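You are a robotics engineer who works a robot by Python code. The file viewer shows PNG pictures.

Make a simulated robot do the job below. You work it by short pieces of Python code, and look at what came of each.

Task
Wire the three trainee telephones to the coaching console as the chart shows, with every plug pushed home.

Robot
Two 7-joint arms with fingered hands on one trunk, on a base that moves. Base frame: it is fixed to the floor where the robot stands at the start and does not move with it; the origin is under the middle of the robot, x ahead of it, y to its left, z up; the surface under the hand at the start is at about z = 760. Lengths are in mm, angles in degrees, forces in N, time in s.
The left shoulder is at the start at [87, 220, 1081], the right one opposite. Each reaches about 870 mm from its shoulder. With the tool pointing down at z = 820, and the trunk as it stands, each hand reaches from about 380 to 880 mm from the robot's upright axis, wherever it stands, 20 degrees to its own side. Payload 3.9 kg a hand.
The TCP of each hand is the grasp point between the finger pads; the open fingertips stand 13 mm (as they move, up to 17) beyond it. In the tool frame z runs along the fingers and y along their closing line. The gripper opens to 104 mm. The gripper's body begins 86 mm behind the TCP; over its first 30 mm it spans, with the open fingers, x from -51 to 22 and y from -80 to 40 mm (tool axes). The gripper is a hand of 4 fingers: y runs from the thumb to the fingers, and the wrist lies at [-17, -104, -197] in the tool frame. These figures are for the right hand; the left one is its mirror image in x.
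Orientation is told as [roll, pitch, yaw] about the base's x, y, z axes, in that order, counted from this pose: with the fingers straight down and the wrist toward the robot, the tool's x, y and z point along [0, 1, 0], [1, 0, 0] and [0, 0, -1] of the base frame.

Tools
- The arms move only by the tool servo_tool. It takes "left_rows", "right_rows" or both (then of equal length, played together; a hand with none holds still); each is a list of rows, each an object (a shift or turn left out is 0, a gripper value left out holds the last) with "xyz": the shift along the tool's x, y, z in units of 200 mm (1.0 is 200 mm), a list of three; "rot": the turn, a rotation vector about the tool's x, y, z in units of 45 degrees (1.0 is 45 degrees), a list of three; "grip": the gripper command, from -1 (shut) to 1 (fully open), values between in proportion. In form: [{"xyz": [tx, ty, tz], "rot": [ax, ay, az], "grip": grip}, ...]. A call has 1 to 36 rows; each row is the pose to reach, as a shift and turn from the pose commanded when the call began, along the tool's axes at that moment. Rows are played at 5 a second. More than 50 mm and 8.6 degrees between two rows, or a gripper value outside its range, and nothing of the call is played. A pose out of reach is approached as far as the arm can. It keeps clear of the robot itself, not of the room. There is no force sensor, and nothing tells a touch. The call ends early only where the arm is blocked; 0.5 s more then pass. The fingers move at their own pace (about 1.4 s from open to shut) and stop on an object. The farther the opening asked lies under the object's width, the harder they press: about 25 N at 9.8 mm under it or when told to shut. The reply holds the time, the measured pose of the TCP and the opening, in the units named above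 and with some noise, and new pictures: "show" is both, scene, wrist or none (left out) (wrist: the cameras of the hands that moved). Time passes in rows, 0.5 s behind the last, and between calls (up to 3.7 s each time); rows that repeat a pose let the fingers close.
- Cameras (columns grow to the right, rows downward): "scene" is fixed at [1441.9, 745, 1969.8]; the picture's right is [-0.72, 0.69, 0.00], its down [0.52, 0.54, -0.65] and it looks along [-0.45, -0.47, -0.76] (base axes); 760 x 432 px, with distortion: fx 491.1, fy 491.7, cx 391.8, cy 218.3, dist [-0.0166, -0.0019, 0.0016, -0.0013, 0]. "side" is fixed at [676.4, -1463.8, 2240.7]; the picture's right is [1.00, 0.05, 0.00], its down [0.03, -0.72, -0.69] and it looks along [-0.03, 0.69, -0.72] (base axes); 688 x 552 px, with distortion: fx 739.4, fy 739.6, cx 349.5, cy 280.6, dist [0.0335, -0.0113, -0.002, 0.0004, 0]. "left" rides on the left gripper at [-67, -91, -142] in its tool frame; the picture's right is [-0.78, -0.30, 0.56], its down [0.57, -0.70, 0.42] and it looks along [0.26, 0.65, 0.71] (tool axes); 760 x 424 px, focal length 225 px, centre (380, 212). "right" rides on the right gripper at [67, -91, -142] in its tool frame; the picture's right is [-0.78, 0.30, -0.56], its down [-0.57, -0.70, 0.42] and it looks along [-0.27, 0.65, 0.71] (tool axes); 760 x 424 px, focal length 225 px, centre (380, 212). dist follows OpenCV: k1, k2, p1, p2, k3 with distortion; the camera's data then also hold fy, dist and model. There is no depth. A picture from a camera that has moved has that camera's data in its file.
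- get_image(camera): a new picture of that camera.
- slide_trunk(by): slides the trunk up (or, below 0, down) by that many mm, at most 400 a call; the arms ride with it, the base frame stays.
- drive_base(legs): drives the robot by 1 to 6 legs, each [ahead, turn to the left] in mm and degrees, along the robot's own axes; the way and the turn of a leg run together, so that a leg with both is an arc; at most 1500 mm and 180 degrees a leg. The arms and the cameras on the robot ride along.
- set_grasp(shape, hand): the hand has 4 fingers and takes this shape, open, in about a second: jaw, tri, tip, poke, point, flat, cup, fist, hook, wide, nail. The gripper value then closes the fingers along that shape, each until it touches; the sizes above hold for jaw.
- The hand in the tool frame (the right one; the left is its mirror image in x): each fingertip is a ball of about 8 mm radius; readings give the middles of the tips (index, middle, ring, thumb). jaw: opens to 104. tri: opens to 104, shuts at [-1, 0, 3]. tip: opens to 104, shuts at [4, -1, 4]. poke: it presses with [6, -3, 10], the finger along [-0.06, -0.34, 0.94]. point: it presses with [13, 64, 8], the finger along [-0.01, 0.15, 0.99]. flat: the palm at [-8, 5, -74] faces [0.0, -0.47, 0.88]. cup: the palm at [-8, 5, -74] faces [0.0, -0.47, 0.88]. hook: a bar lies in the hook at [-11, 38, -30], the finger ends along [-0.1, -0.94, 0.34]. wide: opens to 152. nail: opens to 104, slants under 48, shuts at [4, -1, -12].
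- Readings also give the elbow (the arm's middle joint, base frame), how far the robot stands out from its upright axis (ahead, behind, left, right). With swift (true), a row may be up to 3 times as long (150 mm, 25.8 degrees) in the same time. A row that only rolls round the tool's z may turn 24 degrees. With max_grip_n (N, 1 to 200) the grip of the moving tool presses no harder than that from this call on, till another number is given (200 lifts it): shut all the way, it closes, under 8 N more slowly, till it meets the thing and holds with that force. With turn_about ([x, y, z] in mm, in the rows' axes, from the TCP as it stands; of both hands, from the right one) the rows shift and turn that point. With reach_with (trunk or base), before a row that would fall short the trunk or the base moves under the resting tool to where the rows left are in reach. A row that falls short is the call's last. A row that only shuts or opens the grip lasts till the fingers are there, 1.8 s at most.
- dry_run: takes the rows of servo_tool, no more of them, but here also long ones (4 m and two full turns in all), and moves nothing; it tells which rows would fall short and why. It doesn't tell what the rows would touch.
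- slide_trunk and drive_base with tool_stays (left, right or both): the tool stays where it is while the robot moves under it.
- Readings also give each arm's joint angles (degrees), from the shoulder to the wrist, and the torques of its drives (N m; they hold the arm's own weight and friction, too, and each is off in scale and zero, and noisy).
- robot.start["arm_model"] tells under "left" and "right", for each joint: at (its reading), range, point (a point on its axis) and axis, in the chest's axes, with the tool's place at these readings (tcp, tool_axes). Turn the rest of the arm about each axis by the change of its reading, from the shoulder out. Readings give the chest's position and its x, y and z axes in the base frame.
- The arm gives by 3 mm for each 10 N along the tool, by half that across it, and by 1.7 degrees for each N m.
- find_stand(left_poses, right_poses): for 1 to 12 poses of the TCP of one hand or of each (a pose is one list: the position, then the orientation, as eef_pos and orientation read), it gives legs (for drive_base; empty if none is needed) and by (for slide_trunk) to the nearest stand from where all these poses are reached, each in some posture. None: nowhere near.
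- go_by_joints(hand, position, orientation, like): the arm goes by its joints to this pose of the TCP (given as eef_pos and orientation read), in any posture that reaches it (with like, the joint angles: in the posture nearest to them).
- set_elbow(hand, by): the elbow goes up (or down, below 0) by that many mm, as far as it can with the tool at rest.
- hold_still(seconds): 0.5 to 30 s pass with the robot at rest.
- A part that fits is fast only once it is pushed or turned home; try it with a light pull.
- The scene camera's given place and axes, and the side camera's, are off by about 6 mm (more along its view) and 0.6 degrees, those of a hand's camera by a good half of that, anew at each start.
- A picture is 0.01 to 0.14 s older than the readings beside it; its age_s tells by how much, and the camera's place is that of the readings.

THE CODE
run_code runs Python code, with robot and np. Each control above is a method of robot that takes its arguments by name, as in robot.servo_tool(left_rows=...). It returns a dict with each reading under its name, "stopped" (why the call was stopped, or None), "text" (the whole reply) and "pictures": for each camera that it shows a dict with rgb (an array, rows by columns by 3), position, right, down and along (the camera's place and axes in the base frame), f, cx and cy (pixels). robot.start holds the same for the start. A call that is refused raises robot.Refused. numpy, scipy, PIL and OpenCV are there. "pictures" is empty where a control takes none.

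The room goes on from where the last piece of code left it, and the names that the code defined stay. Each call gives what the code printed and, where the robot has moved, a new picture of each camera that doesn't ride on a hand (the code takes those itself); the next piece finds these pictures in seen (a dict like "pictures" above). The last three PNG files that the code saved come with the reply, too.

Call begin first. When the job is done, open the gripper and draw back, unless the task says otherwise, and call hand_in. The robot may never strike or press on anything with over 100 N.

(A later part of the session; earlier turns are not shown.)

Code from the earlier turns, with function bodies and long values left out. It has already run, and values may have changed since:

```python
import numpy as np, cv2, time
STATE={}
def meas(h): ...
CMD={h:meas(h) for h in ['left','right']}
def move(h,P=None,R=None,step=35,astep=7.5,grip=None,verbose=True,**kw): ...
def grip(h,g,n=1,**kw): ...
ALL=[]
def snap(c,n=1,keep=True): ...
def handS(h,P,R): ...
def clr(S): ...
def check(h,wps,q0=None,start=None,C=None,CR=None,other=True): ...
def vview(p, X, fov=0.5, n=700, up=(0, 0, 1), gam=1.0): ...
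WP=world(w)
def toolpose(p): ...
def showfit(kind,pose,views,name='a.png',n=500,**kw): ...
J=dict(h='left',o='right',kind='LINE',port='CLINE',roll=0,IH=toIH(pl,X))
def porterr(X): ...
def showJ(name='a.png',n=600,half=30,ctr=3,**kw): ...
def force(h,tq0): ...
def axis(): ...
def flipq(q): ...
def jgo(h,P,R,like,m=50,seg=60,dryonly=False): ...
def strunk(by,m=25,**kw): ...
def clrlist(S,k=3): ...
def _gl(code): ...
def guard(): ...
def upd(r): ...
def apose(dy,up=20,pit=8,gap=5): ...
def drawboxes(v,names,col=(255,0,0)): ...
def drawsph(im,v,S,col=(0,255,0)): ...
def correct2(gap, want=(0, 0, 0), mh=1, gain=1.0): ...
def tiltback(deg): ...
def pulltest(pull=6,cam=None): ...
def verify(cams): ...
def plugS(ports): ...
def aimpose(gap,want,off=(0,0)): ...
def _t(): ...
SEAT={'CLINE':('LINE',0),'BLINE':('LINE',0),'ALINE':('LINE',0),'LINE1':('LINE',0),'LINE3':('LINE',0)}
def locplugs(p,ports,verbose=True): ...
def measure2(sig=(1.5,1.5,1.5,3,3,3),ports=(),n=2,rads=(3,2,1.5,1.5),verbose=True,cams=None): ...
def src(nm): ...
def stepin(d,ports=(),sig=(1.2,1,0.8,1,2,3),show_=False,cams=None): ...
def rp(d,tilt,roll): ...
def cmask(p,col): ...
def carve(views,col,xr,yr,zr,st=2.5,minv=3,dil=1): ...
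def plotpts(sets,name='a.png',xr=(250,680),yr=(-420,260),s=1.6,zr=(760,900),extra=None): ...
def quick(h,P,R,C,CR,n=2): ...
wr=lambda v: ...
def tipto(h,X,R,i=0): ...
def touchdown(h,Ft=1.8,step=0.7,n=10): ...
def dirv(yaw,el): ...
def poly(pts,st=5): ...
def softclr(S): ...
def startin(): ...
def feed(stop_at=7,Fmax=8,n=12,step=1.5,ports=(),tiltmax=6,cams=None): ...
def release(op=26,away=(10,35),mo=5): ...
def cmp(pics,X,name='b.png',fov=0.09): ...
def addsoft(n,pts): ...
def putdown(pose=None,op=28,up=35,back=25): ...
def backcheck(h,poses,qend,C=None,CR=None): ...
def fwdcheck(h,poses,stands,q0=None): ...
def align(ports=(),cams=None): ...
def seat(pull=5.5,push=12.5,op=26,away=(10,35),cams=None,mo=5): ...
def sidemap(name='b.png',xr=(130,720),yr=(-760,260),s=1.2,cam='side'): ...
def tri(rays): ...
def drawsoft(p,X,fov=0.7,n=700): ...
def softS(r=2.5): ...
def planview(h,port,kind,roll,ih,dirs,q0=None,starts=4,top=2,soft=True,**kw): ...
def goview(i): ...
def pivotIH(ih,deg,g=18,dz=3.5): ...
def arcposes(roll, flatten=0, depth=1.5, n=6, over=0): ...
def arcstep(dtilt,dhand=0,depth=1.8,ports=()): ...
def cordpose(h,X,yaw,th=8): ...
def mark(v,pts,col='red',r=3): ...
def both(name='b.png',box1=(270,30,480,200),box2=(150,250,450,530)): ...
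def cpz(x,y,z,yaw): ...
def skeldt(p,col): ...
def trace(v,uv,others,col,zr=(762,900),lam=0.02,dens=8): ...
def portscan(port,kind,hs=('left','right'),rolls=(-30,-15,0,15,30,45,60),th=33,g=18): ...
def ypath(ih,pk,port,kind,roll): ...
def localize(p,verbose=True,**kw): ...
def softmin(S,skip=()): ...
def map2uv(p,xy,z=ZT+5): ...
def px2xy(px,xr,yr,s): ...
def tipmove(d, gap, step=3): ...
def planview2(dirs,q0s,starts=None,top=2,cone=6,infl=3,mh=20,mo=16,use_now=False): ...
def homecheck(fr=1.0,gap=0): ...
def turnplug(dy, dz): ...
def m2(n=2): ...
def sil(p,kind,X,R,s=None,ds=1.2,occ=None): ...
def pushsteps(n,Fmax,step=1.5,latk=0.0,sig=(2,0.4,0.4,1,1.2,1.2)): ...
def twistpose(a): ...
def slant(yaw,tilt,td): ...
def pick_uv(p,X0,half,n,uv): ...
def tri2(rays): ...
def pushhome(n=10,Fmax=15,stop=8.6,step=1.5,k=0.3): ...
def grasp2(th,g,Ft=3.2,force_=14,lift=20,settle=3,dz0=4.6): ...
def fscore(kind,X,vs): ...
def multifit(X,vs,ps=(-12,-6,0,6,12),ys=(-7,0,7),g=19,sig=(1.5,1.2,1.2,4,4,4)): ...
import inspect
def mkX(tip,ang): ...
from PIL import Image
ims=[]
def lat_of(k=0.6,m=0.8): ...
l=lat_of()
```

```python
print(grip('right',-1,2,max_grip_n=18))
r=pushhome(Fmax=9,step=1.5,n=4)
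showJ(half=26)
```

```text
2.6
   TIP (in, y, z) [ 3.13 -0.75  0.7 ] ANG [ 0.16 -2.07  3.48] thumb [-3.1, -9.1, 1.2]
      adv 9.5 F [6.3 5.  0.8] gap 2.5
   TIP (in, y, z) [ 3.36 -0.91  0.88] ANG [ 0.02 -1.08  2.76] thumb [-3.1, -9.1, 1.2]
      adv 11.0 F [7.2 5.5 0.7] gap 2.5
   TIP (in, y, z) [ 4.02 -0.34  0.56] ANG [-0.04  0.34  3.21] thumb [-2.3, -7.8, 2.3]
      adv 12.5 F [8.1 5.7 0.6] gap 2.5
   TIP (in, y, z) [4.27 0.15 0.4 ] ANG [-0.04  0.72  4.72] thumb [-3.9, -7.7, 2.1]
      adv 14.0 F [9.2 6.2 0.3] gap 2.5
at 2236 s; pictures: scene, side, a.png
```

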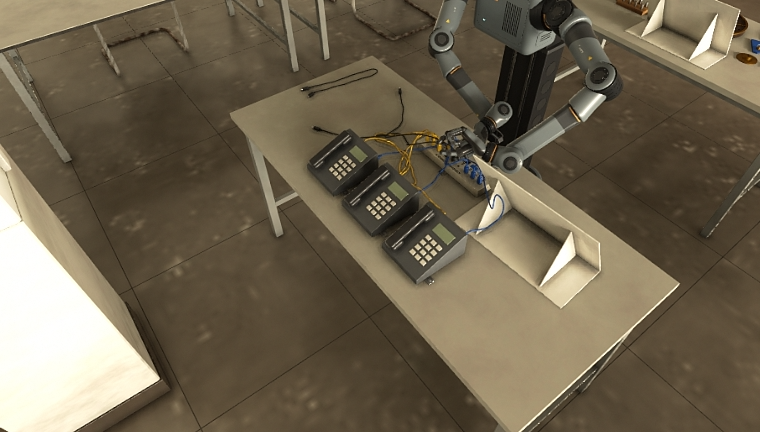

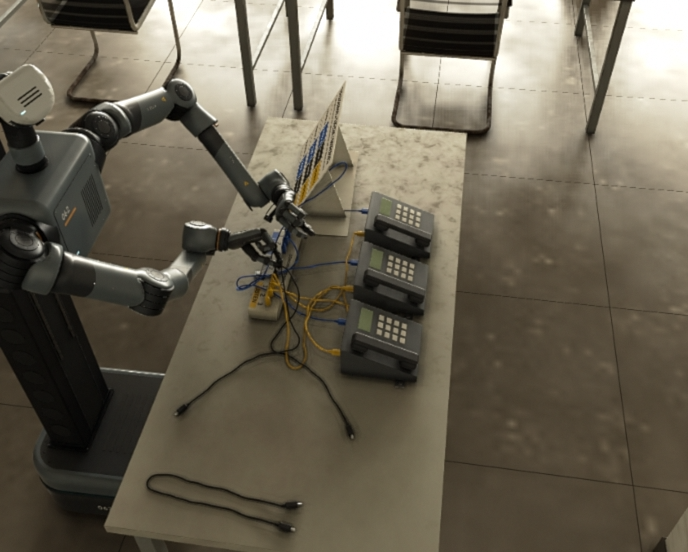

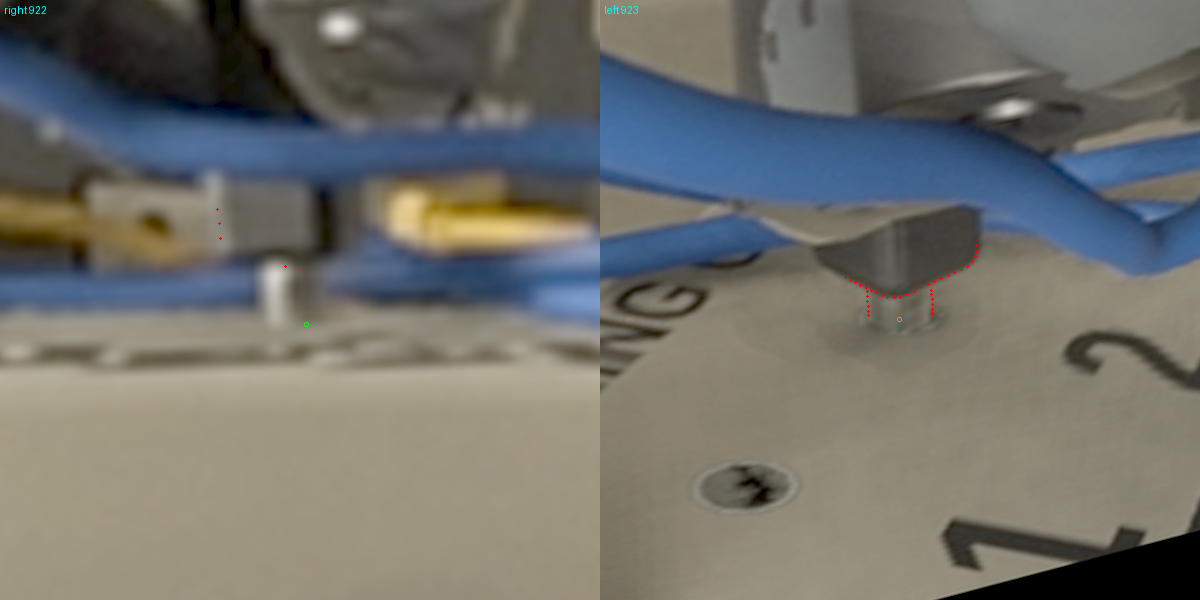

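```python
showfit('POWER',J['X'],J['vs'],'a.png',n=750,half=60,extra=[WP['POWER2'],WP['POWER3']],gam=0.5,ctr=-12)
print(clrlist(handS('right',*meas('right')),4)); print(J['lat'])
```

```text
[(10.6, 8, 'console'), (10.8, 4, 'bLINE3'), (12.8, 8, 'pPOWER3'), (13.2, 4, 'pLINE3')]
[0. 0.]
at 2236 s; pictures: a.png
```

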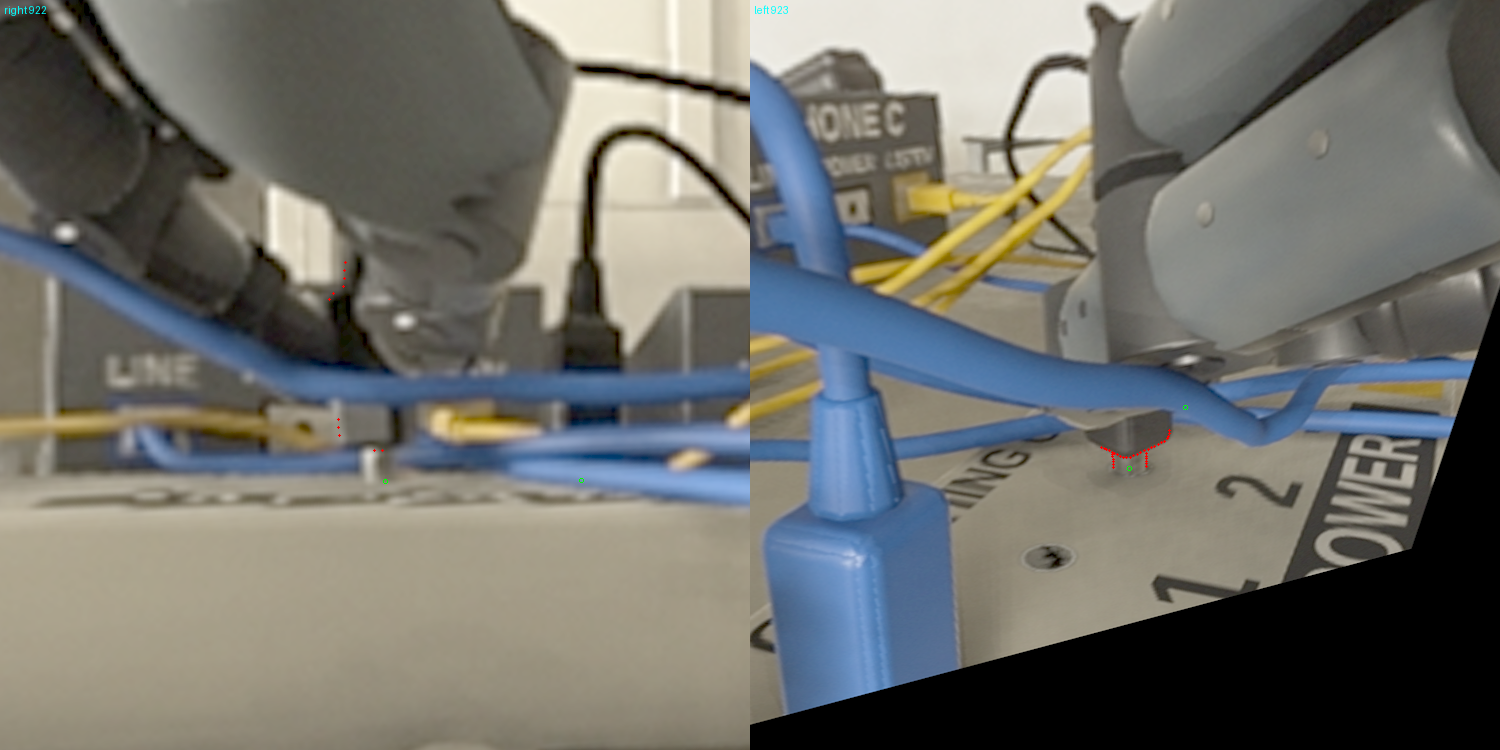

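```python
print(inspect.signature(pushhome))
r=pushhome(Fmax=13.5,step=1.5,n=5)
showJ(half=26)
```

```text
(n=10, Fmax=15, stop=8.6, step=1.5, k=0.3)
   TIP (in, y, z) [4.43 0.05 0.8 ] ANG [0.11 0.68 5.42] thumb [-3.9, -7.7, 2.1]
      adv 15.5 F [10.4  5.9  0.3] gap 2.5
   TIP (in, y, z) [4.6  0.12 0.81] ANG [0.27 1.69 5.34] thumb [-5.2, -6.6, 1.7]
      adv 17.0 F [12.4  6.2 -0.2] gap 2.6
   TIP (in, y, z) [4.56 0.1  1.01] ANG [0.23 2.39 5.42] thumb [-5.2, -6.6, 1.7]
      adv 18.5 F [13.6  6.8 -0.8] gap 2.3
at 2239 s; pictures: scene, side, a.png
```

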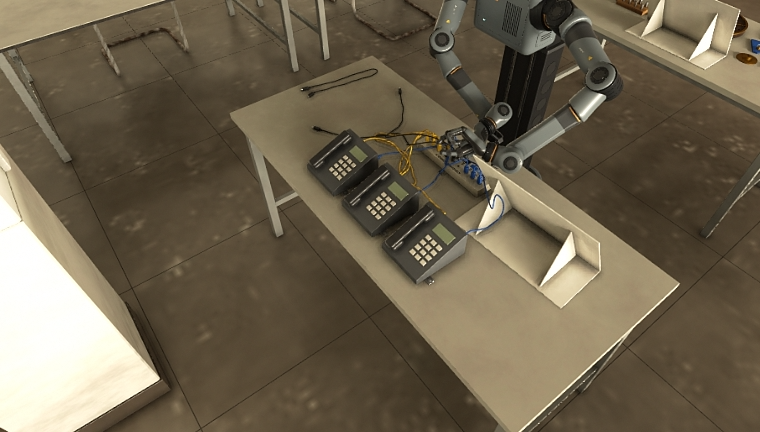

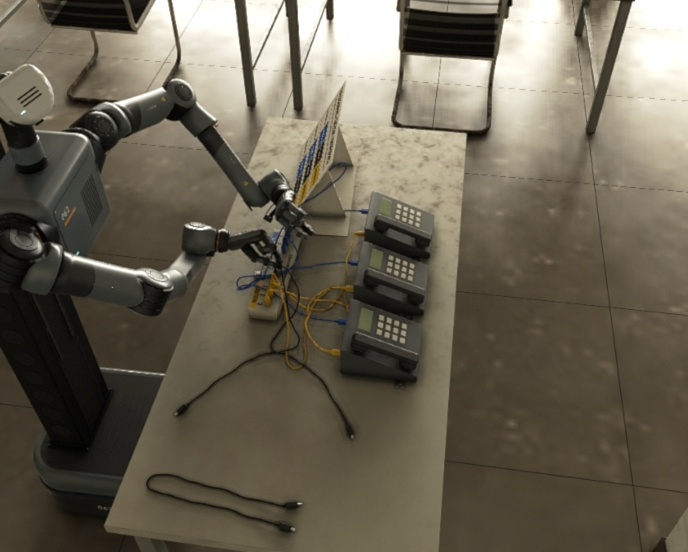

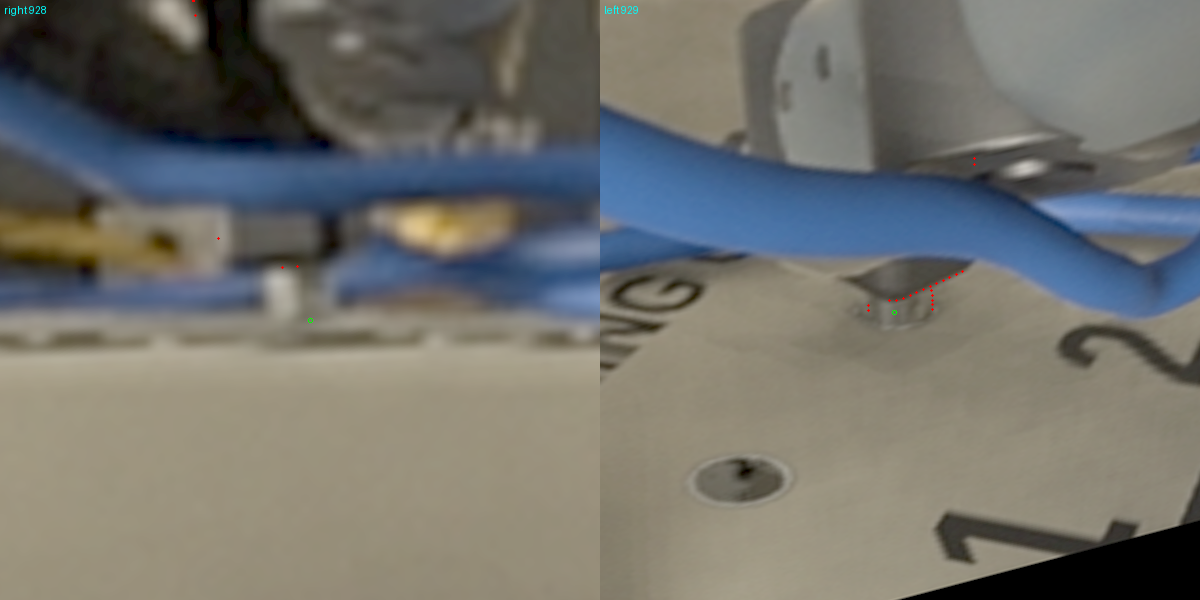

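```python
ims=[];ims2=[]
for i in (904,914,922,928):
    p=ALL[i]; P,R=toolpose(p)
    v=vview(p,P+R@np.array([6,0,5.]),fov=0.16,n=450,gam=0.45); im=v['rgb'].copy(); im[::45,::3]=(255,0,0); im[::3,::45]=(255,0,0); ims.append(im)
    s=p['state']; print(i,s['right_fingertips'][0],s['right_fingertips'][3],s['right_eef_pos'],s['right_orientation'] if 'right_orientation' in s else '')
    p=ALL[i+1]; v=vview(p,WP['POWER2']+np.array([0,0,14.]),fov=0.2,n=450,gam=0.5); im=v['rgb'].copy(); im[::45,::3]=(255,0,0); im[::3,::45]=(255,0,0); ims2.append(im)
Image.fromarray(np.vstack([np.hstack(ims),np.hstack(ims2)])).save('a.png')
tips=np.array(STATE['right_fingertips']); print('tips in plug frame',((tips-J['IH'][0])@J['IH'][1]).round(1)[[0,3]])
```

```text
904 [7.4, 10.2, 3.7] [-0.4, -12.3, 2.8] [412.5, -25.7, 825.2] [-59.3, -18.5, 46.0]
914 [7.7, 9.8, 4.3] [-1.2, -10.0, 1.8] [411.4, -23.8, 822.8] [-59.4, -18.4, 46.1]
922 [7.7, 10.8, 4.6] [-3.9, -7.7, 2.1] [407.7, -22.6, 817.2] [-59.4, -18.6, 46.1]
928 [7.7, 10.8, 4.6] [-5.2, -6.6, 1.7] [407.6, -23.4, 813.8] [-59.5, -18.8, 46.3]
tips in plug frame [[-13.6  -9.3   4.7]
 [-17.9  12.1   3.8]]
at 2239 s; pictures: a.png
```

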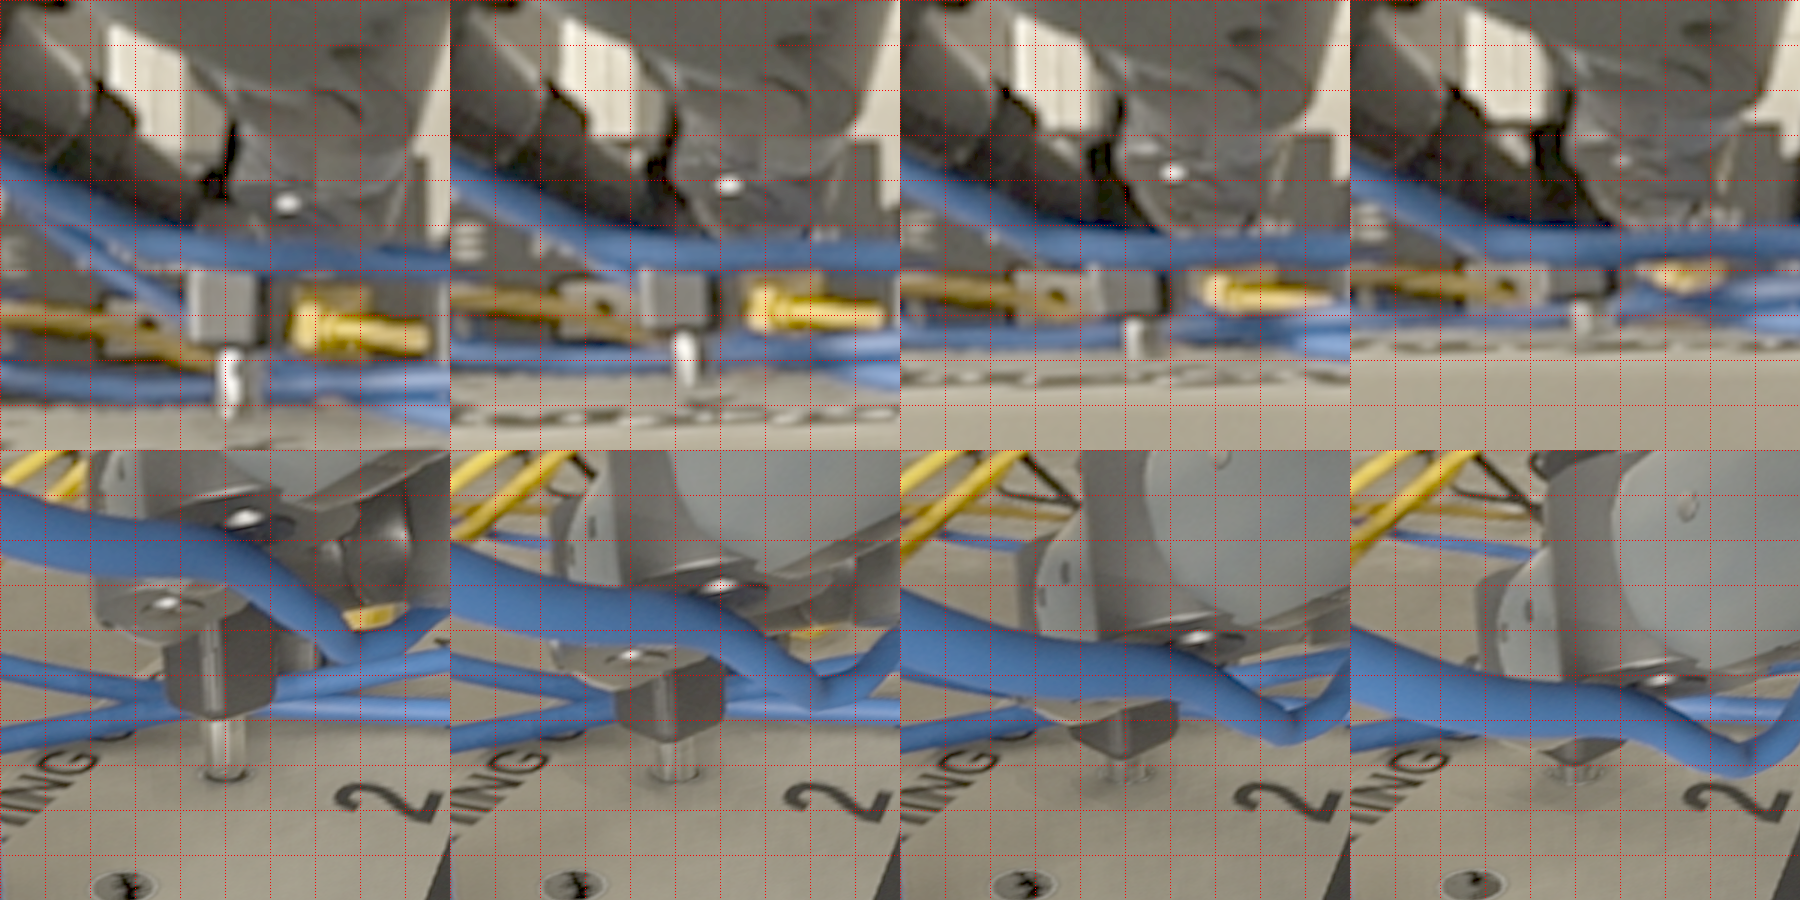

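```python
S=handS('right',*meas('right')); print(clr(S[27:]),clr(S[:27]))
r=pushhome(Fmax=16.5,step=1.5,n=3)
S=handS('right',*meas('right')); print(clr(S[27:]),clr(S[:27]))
showJ(half=26)
```

```text
(18.0, 10, 'table') (7.2, 8, 'console')
   TIP (in, y, z) [4.9  0.36 0.68] ANG [0.24 2.42 5.52] thumb [-5.3, -7.6, 0.7]
      adv 20.0 F [14.7  6.7 -0.8] gap 2.3
   TIP (in, y, z) [ 5.11 -0.22  0.45] ANG [0.23 2.82 4.96] thumb [-5.7, -5.7, 0.6]
      adv 21.5 F [15.5  6.7 -0.6] gap 2.3
   TIP (in, y, z) [ 5.16 -0.01  0.28] ANG [0.14 2.88 5.04] thumb [-5.7, -5.7, 0.6]
      adv 23.0 F [16.8  6.6 -1.8] gap 2.3
(15.9, 10, 'table') (5.2, 8, 'console')
at 2242 s; pictures: scene, side, a.png
```

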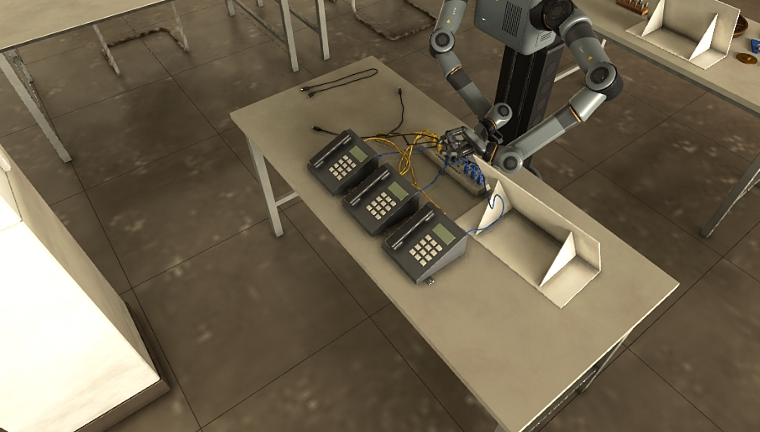

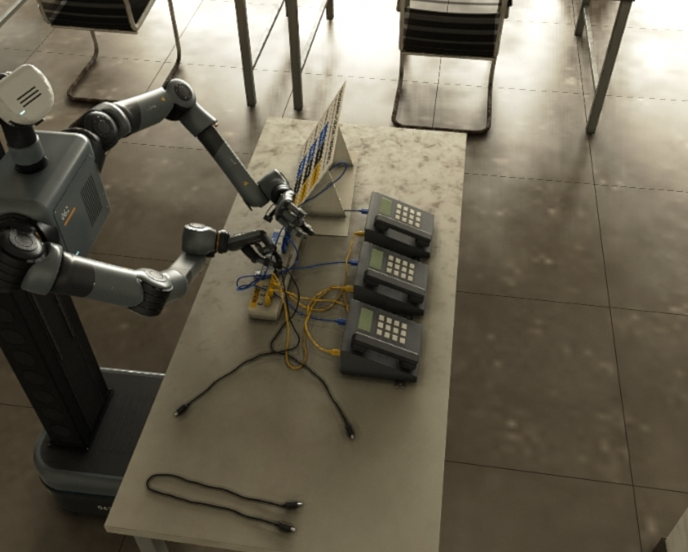

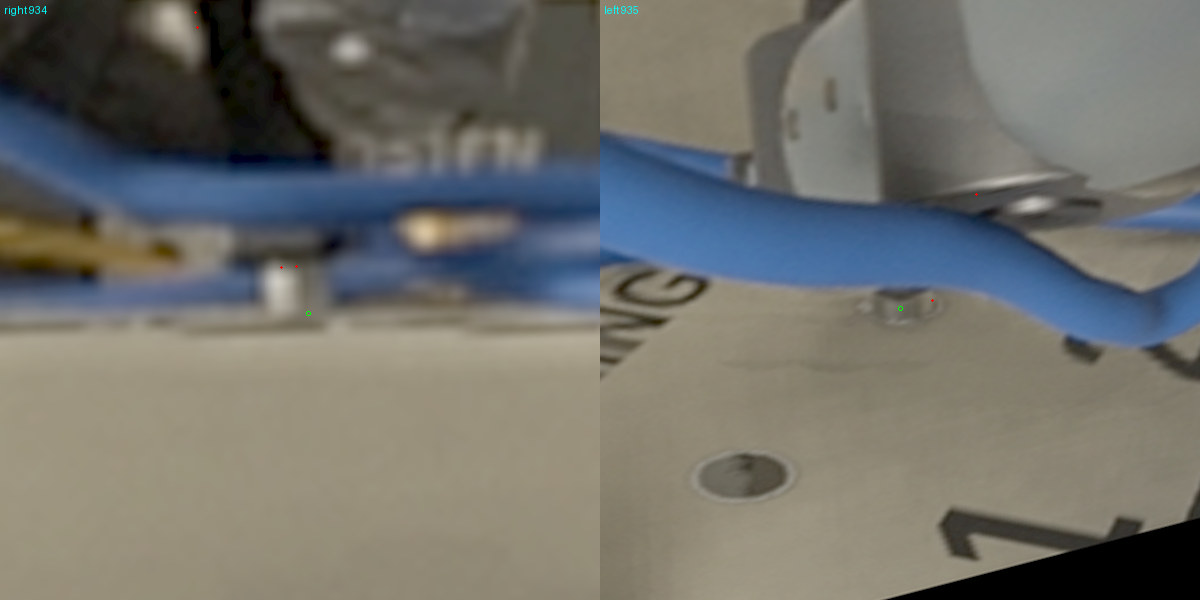

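```python
Rp=axis(); print(Rp.round(2))
def wig(d):
    h=J['h']; Rp=axis(); move(h,CMD[h][0]+Rp@np.array(d,float),step=1.2,verbose=False); F=Rp.T@force(h,J['tq0'])
    print(d,'F',F.round(1),'eef',(Rp.T@(np.array(STATE[h+'_eef_pos'])-WP[J['port']])).round(1),STATE[h+'_fingertips'][3],STATE[h+'_finger_gap']); return F
for i in (904,914,922,928,934): print(i,(Rp.T@(np.array(ALL[i]['state']['right_eef_pos'])-WP['POWER2'])).round(1))
wig([0,0,-1.0]); wig([0,0,-1.0]); wig([0,0.8,0])
measure2(sig=(1.5,0.4,0.4,1,2,2),n=1,verbose=False)
showJ(half=26)
```

```text
[[-0.   -0.56 -0.83]
 [-0.   -0.83  0.56]
 [-1.    0.    0.  ]]
904 [-32.5   0.6   3.9]
914 [-30.1  -0.3   5.9]
922 [-24.5   0.8   9.6]
928 [-21.1   1.5   9.2]
934 [-19.1   1.    8.9]
[0, 0, -1.0] F [10.7  7.4 -1.7] eef [-16.    1.4   7.1] [-5.7, -5.7, 0.6] 2.2
[0, 0, -1.0] F [11.3  6.5 -3.2] eef [-16.    1.5   7.2] [-5.7, -5.7, 0.6] 2.2
[0, 0.8, 0] F [10.6  9.3 -2.3] eef [-15.9   2.1   7.3] [-5.7, -5.7, 0.6] 2.2
   TIP (in, y, z) [ 9.05  0.9  -1.51] ANG [0.08 2.32 5.12] thumb [-5.7, -5.7, 0.6]
at 2244 s; pictures: scene, side, a.png
```

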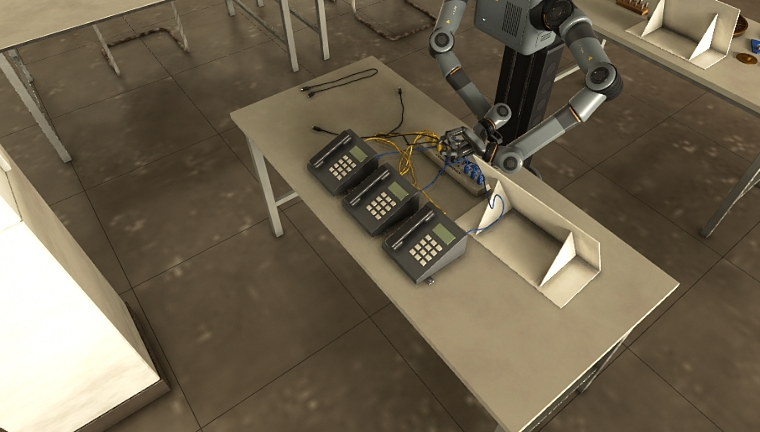

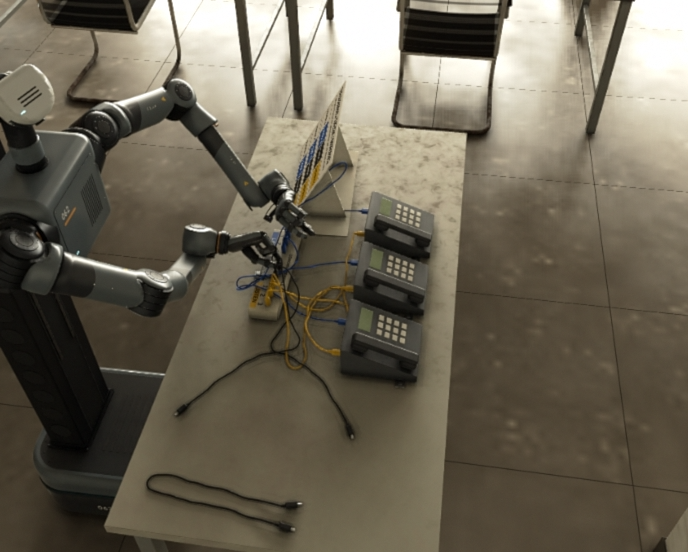

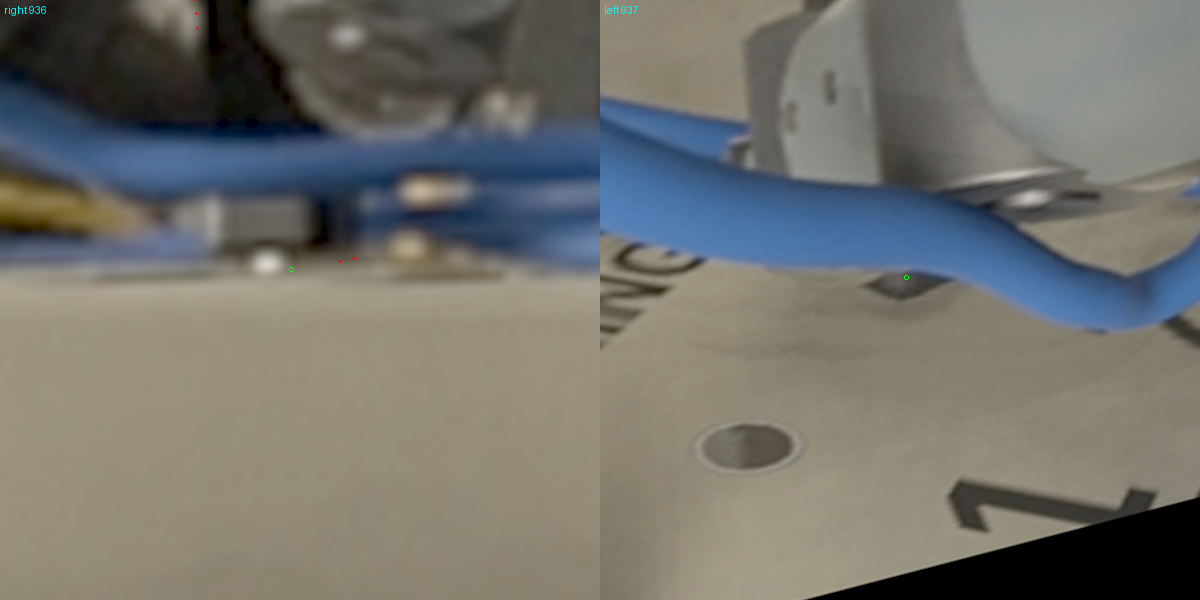

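```python
wig([0,-1.0,1.0]); wig([0,-0.8,0.5])
pa=localize(snap('left',2),False); ra=localize(snap('right',2),False)
wig([1.5,0,0]); wig([1.5,0,0]); wig([1.2,0,-0.4])
S=handS('right',*meas('right')); print(clr(S[27:]),clr(S[:27]))
pb=localize(snap('left',2),False); rb=localize(snap('right',2),False)
cmp([pa,pb,ra,rb],WP['POWER2']+[0,0,3],fov=0.09)
```

```text
[0, -1.0, 1.0] F [11.9  4.3 -2.2] eef [-15.8   1.7   7.3] [-5.7, -5.7, 0.6] 2.2
[0, -0.8, 0.5] F [11.5  4.9 -0.5] eef [-15.8   1.5   7.4] [-5.7, -5.7, 0.6] 2.2
[1.5, 0, 0] F [13.8  3.2 -1.7] eef [-15.6   1.5   7.4] [-5.7, -5.7, 0.6] 2.2
[1.5, 0, 0] F [15.7  3.4 -1.1] eef [-17.1   2.9   6.4] [-5.7, -5.7, 0.6] 2.2
[1.2, 0, -0.4] F [17.8  3.4 -0.8] eef [-16.7   3.    6.5] [-5.7, -5.7, 0.6] 2.2
(12.8, 10, 'table') (2.7, 8, 'console')
at 2247 s; pictures: scene, side, b.png
```

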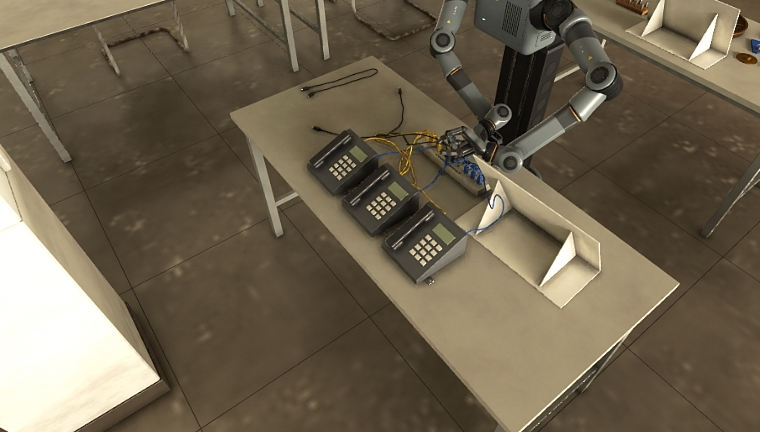

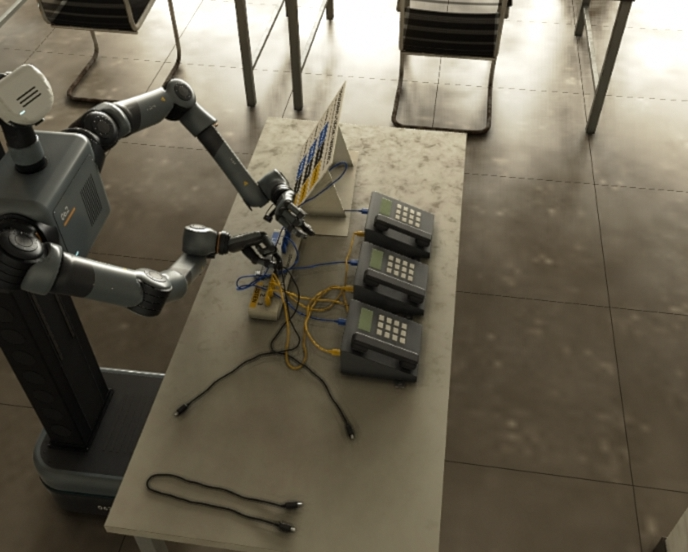

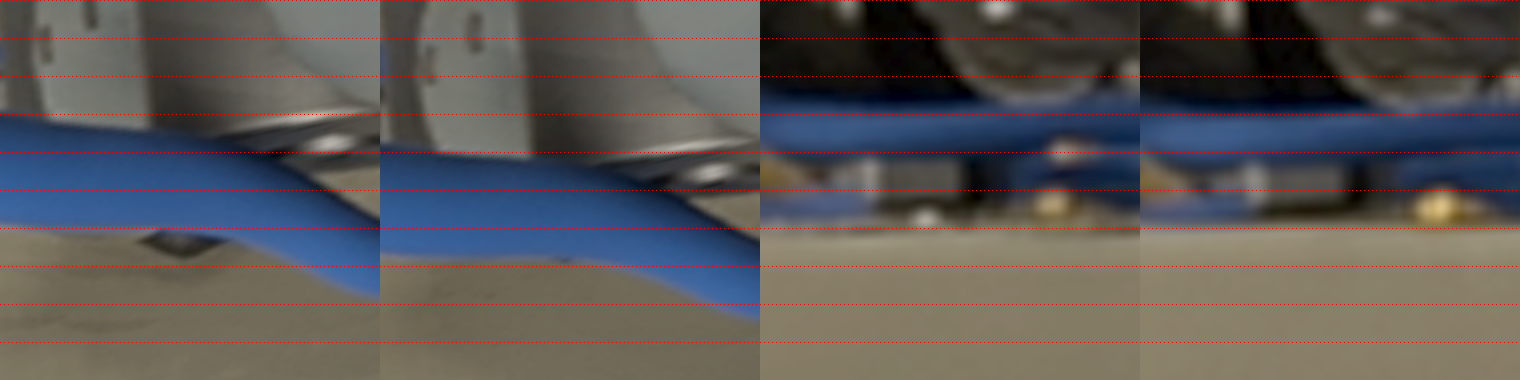

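```python
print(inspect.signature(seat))
seat(push=14,pull=5,op=18,away=(28,28))
```

```text
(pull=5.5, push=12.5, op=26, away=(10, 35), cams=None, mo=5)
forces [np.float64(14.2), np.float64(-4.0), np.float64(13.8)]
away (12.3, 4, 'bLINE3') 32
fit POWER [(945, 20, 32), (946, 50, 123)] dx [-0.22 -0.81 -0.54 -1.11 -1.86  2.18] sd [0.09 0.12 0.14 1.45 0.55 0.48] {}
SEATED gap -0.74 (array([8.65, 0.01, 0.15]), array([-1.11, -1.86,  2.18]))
at 2259 s; pictures: scene, side, a.png, b.png
```

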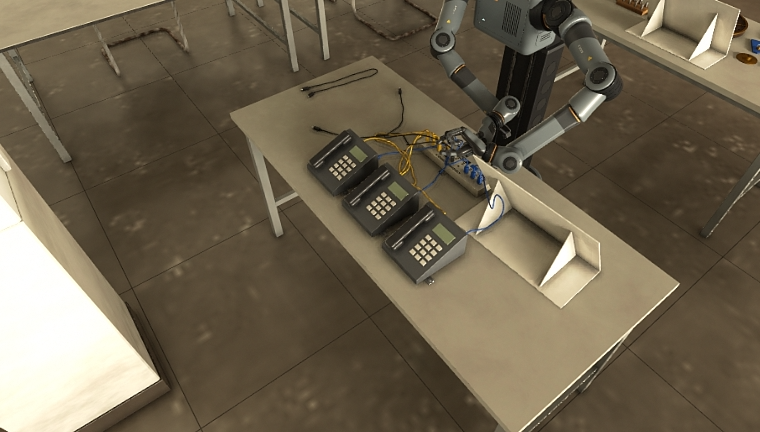

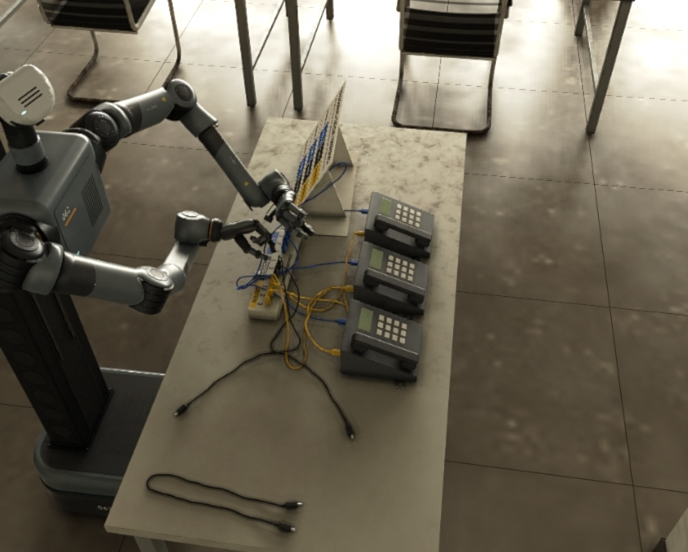

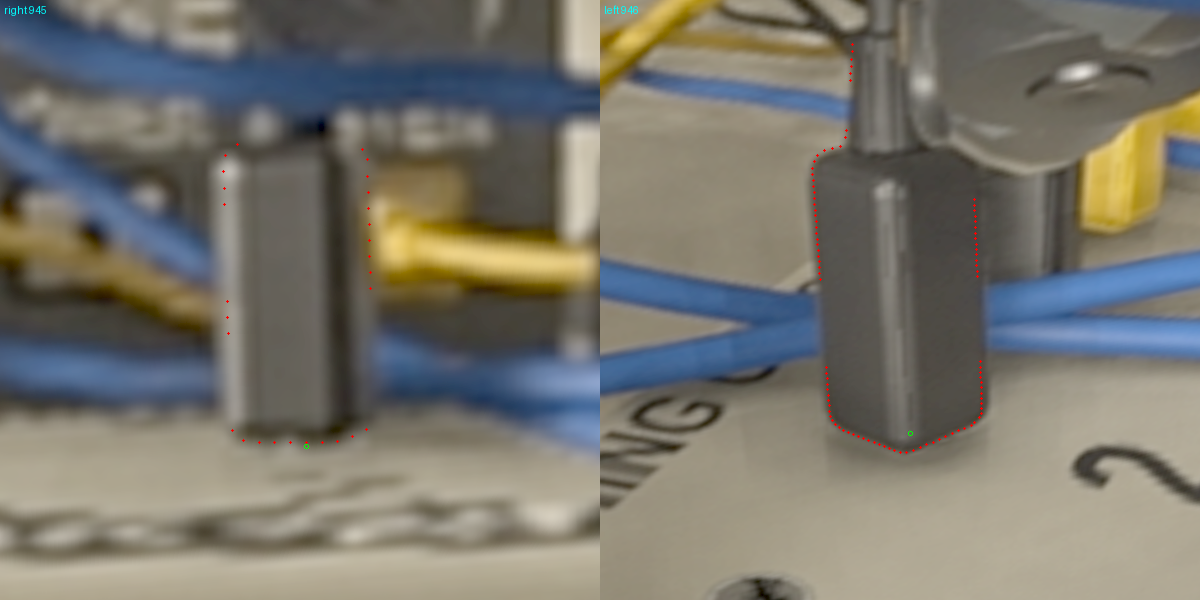

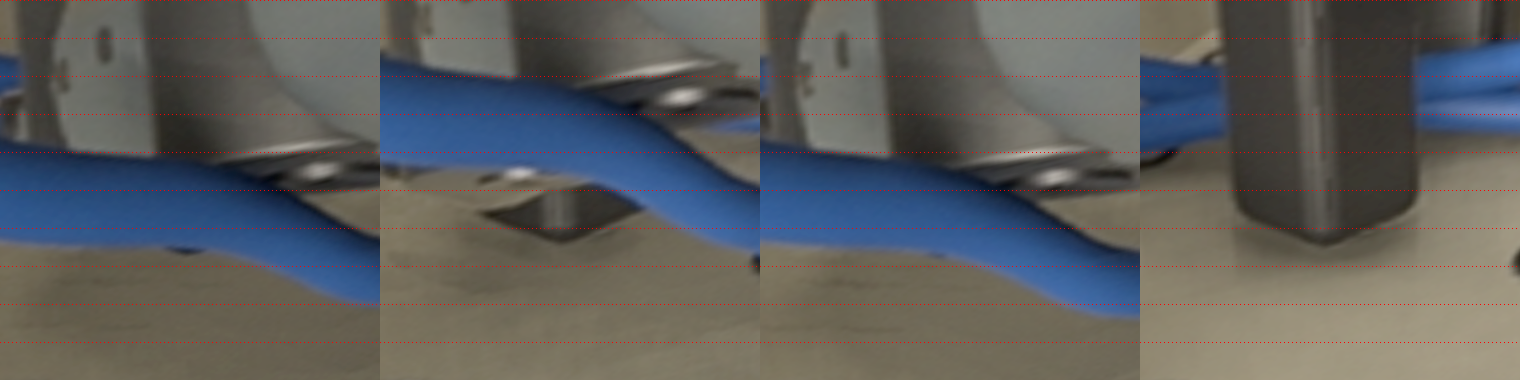

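```python
print(SEAT)
h='right'; Rp=axis()
w=[(CMD[h][0]+np.array([0,0,60.])+Rp[:,2]*25,CMD[h][1])]; c=check(h,w); print(c)
move(h,*w[0],step=12,verbose=False)
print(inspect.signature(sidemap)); sidemap('b.png',(120,800),(-850,250),1.2)
```

```text
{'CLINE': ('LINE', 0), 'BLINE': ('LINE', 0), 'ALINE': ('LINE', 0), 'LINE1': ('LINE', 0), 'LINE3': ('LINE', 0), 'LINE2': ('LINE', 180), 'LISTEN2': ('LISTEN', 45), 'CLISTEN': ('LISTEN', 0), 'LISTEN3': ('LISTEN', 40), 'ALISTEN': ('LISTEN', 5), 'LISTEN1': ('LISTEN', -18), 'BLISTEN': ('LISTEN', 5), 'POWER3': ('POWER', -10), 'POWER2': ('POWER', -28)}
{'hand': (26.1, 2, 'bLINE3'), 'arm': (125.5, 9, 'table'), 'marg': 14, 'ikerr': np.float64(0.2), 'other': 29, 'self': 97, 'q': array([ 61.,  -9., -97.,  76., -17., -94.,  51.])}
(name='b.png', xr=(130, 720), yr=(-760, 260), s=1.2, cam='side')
at 2261 s; pictures: scene, side, b.png
```

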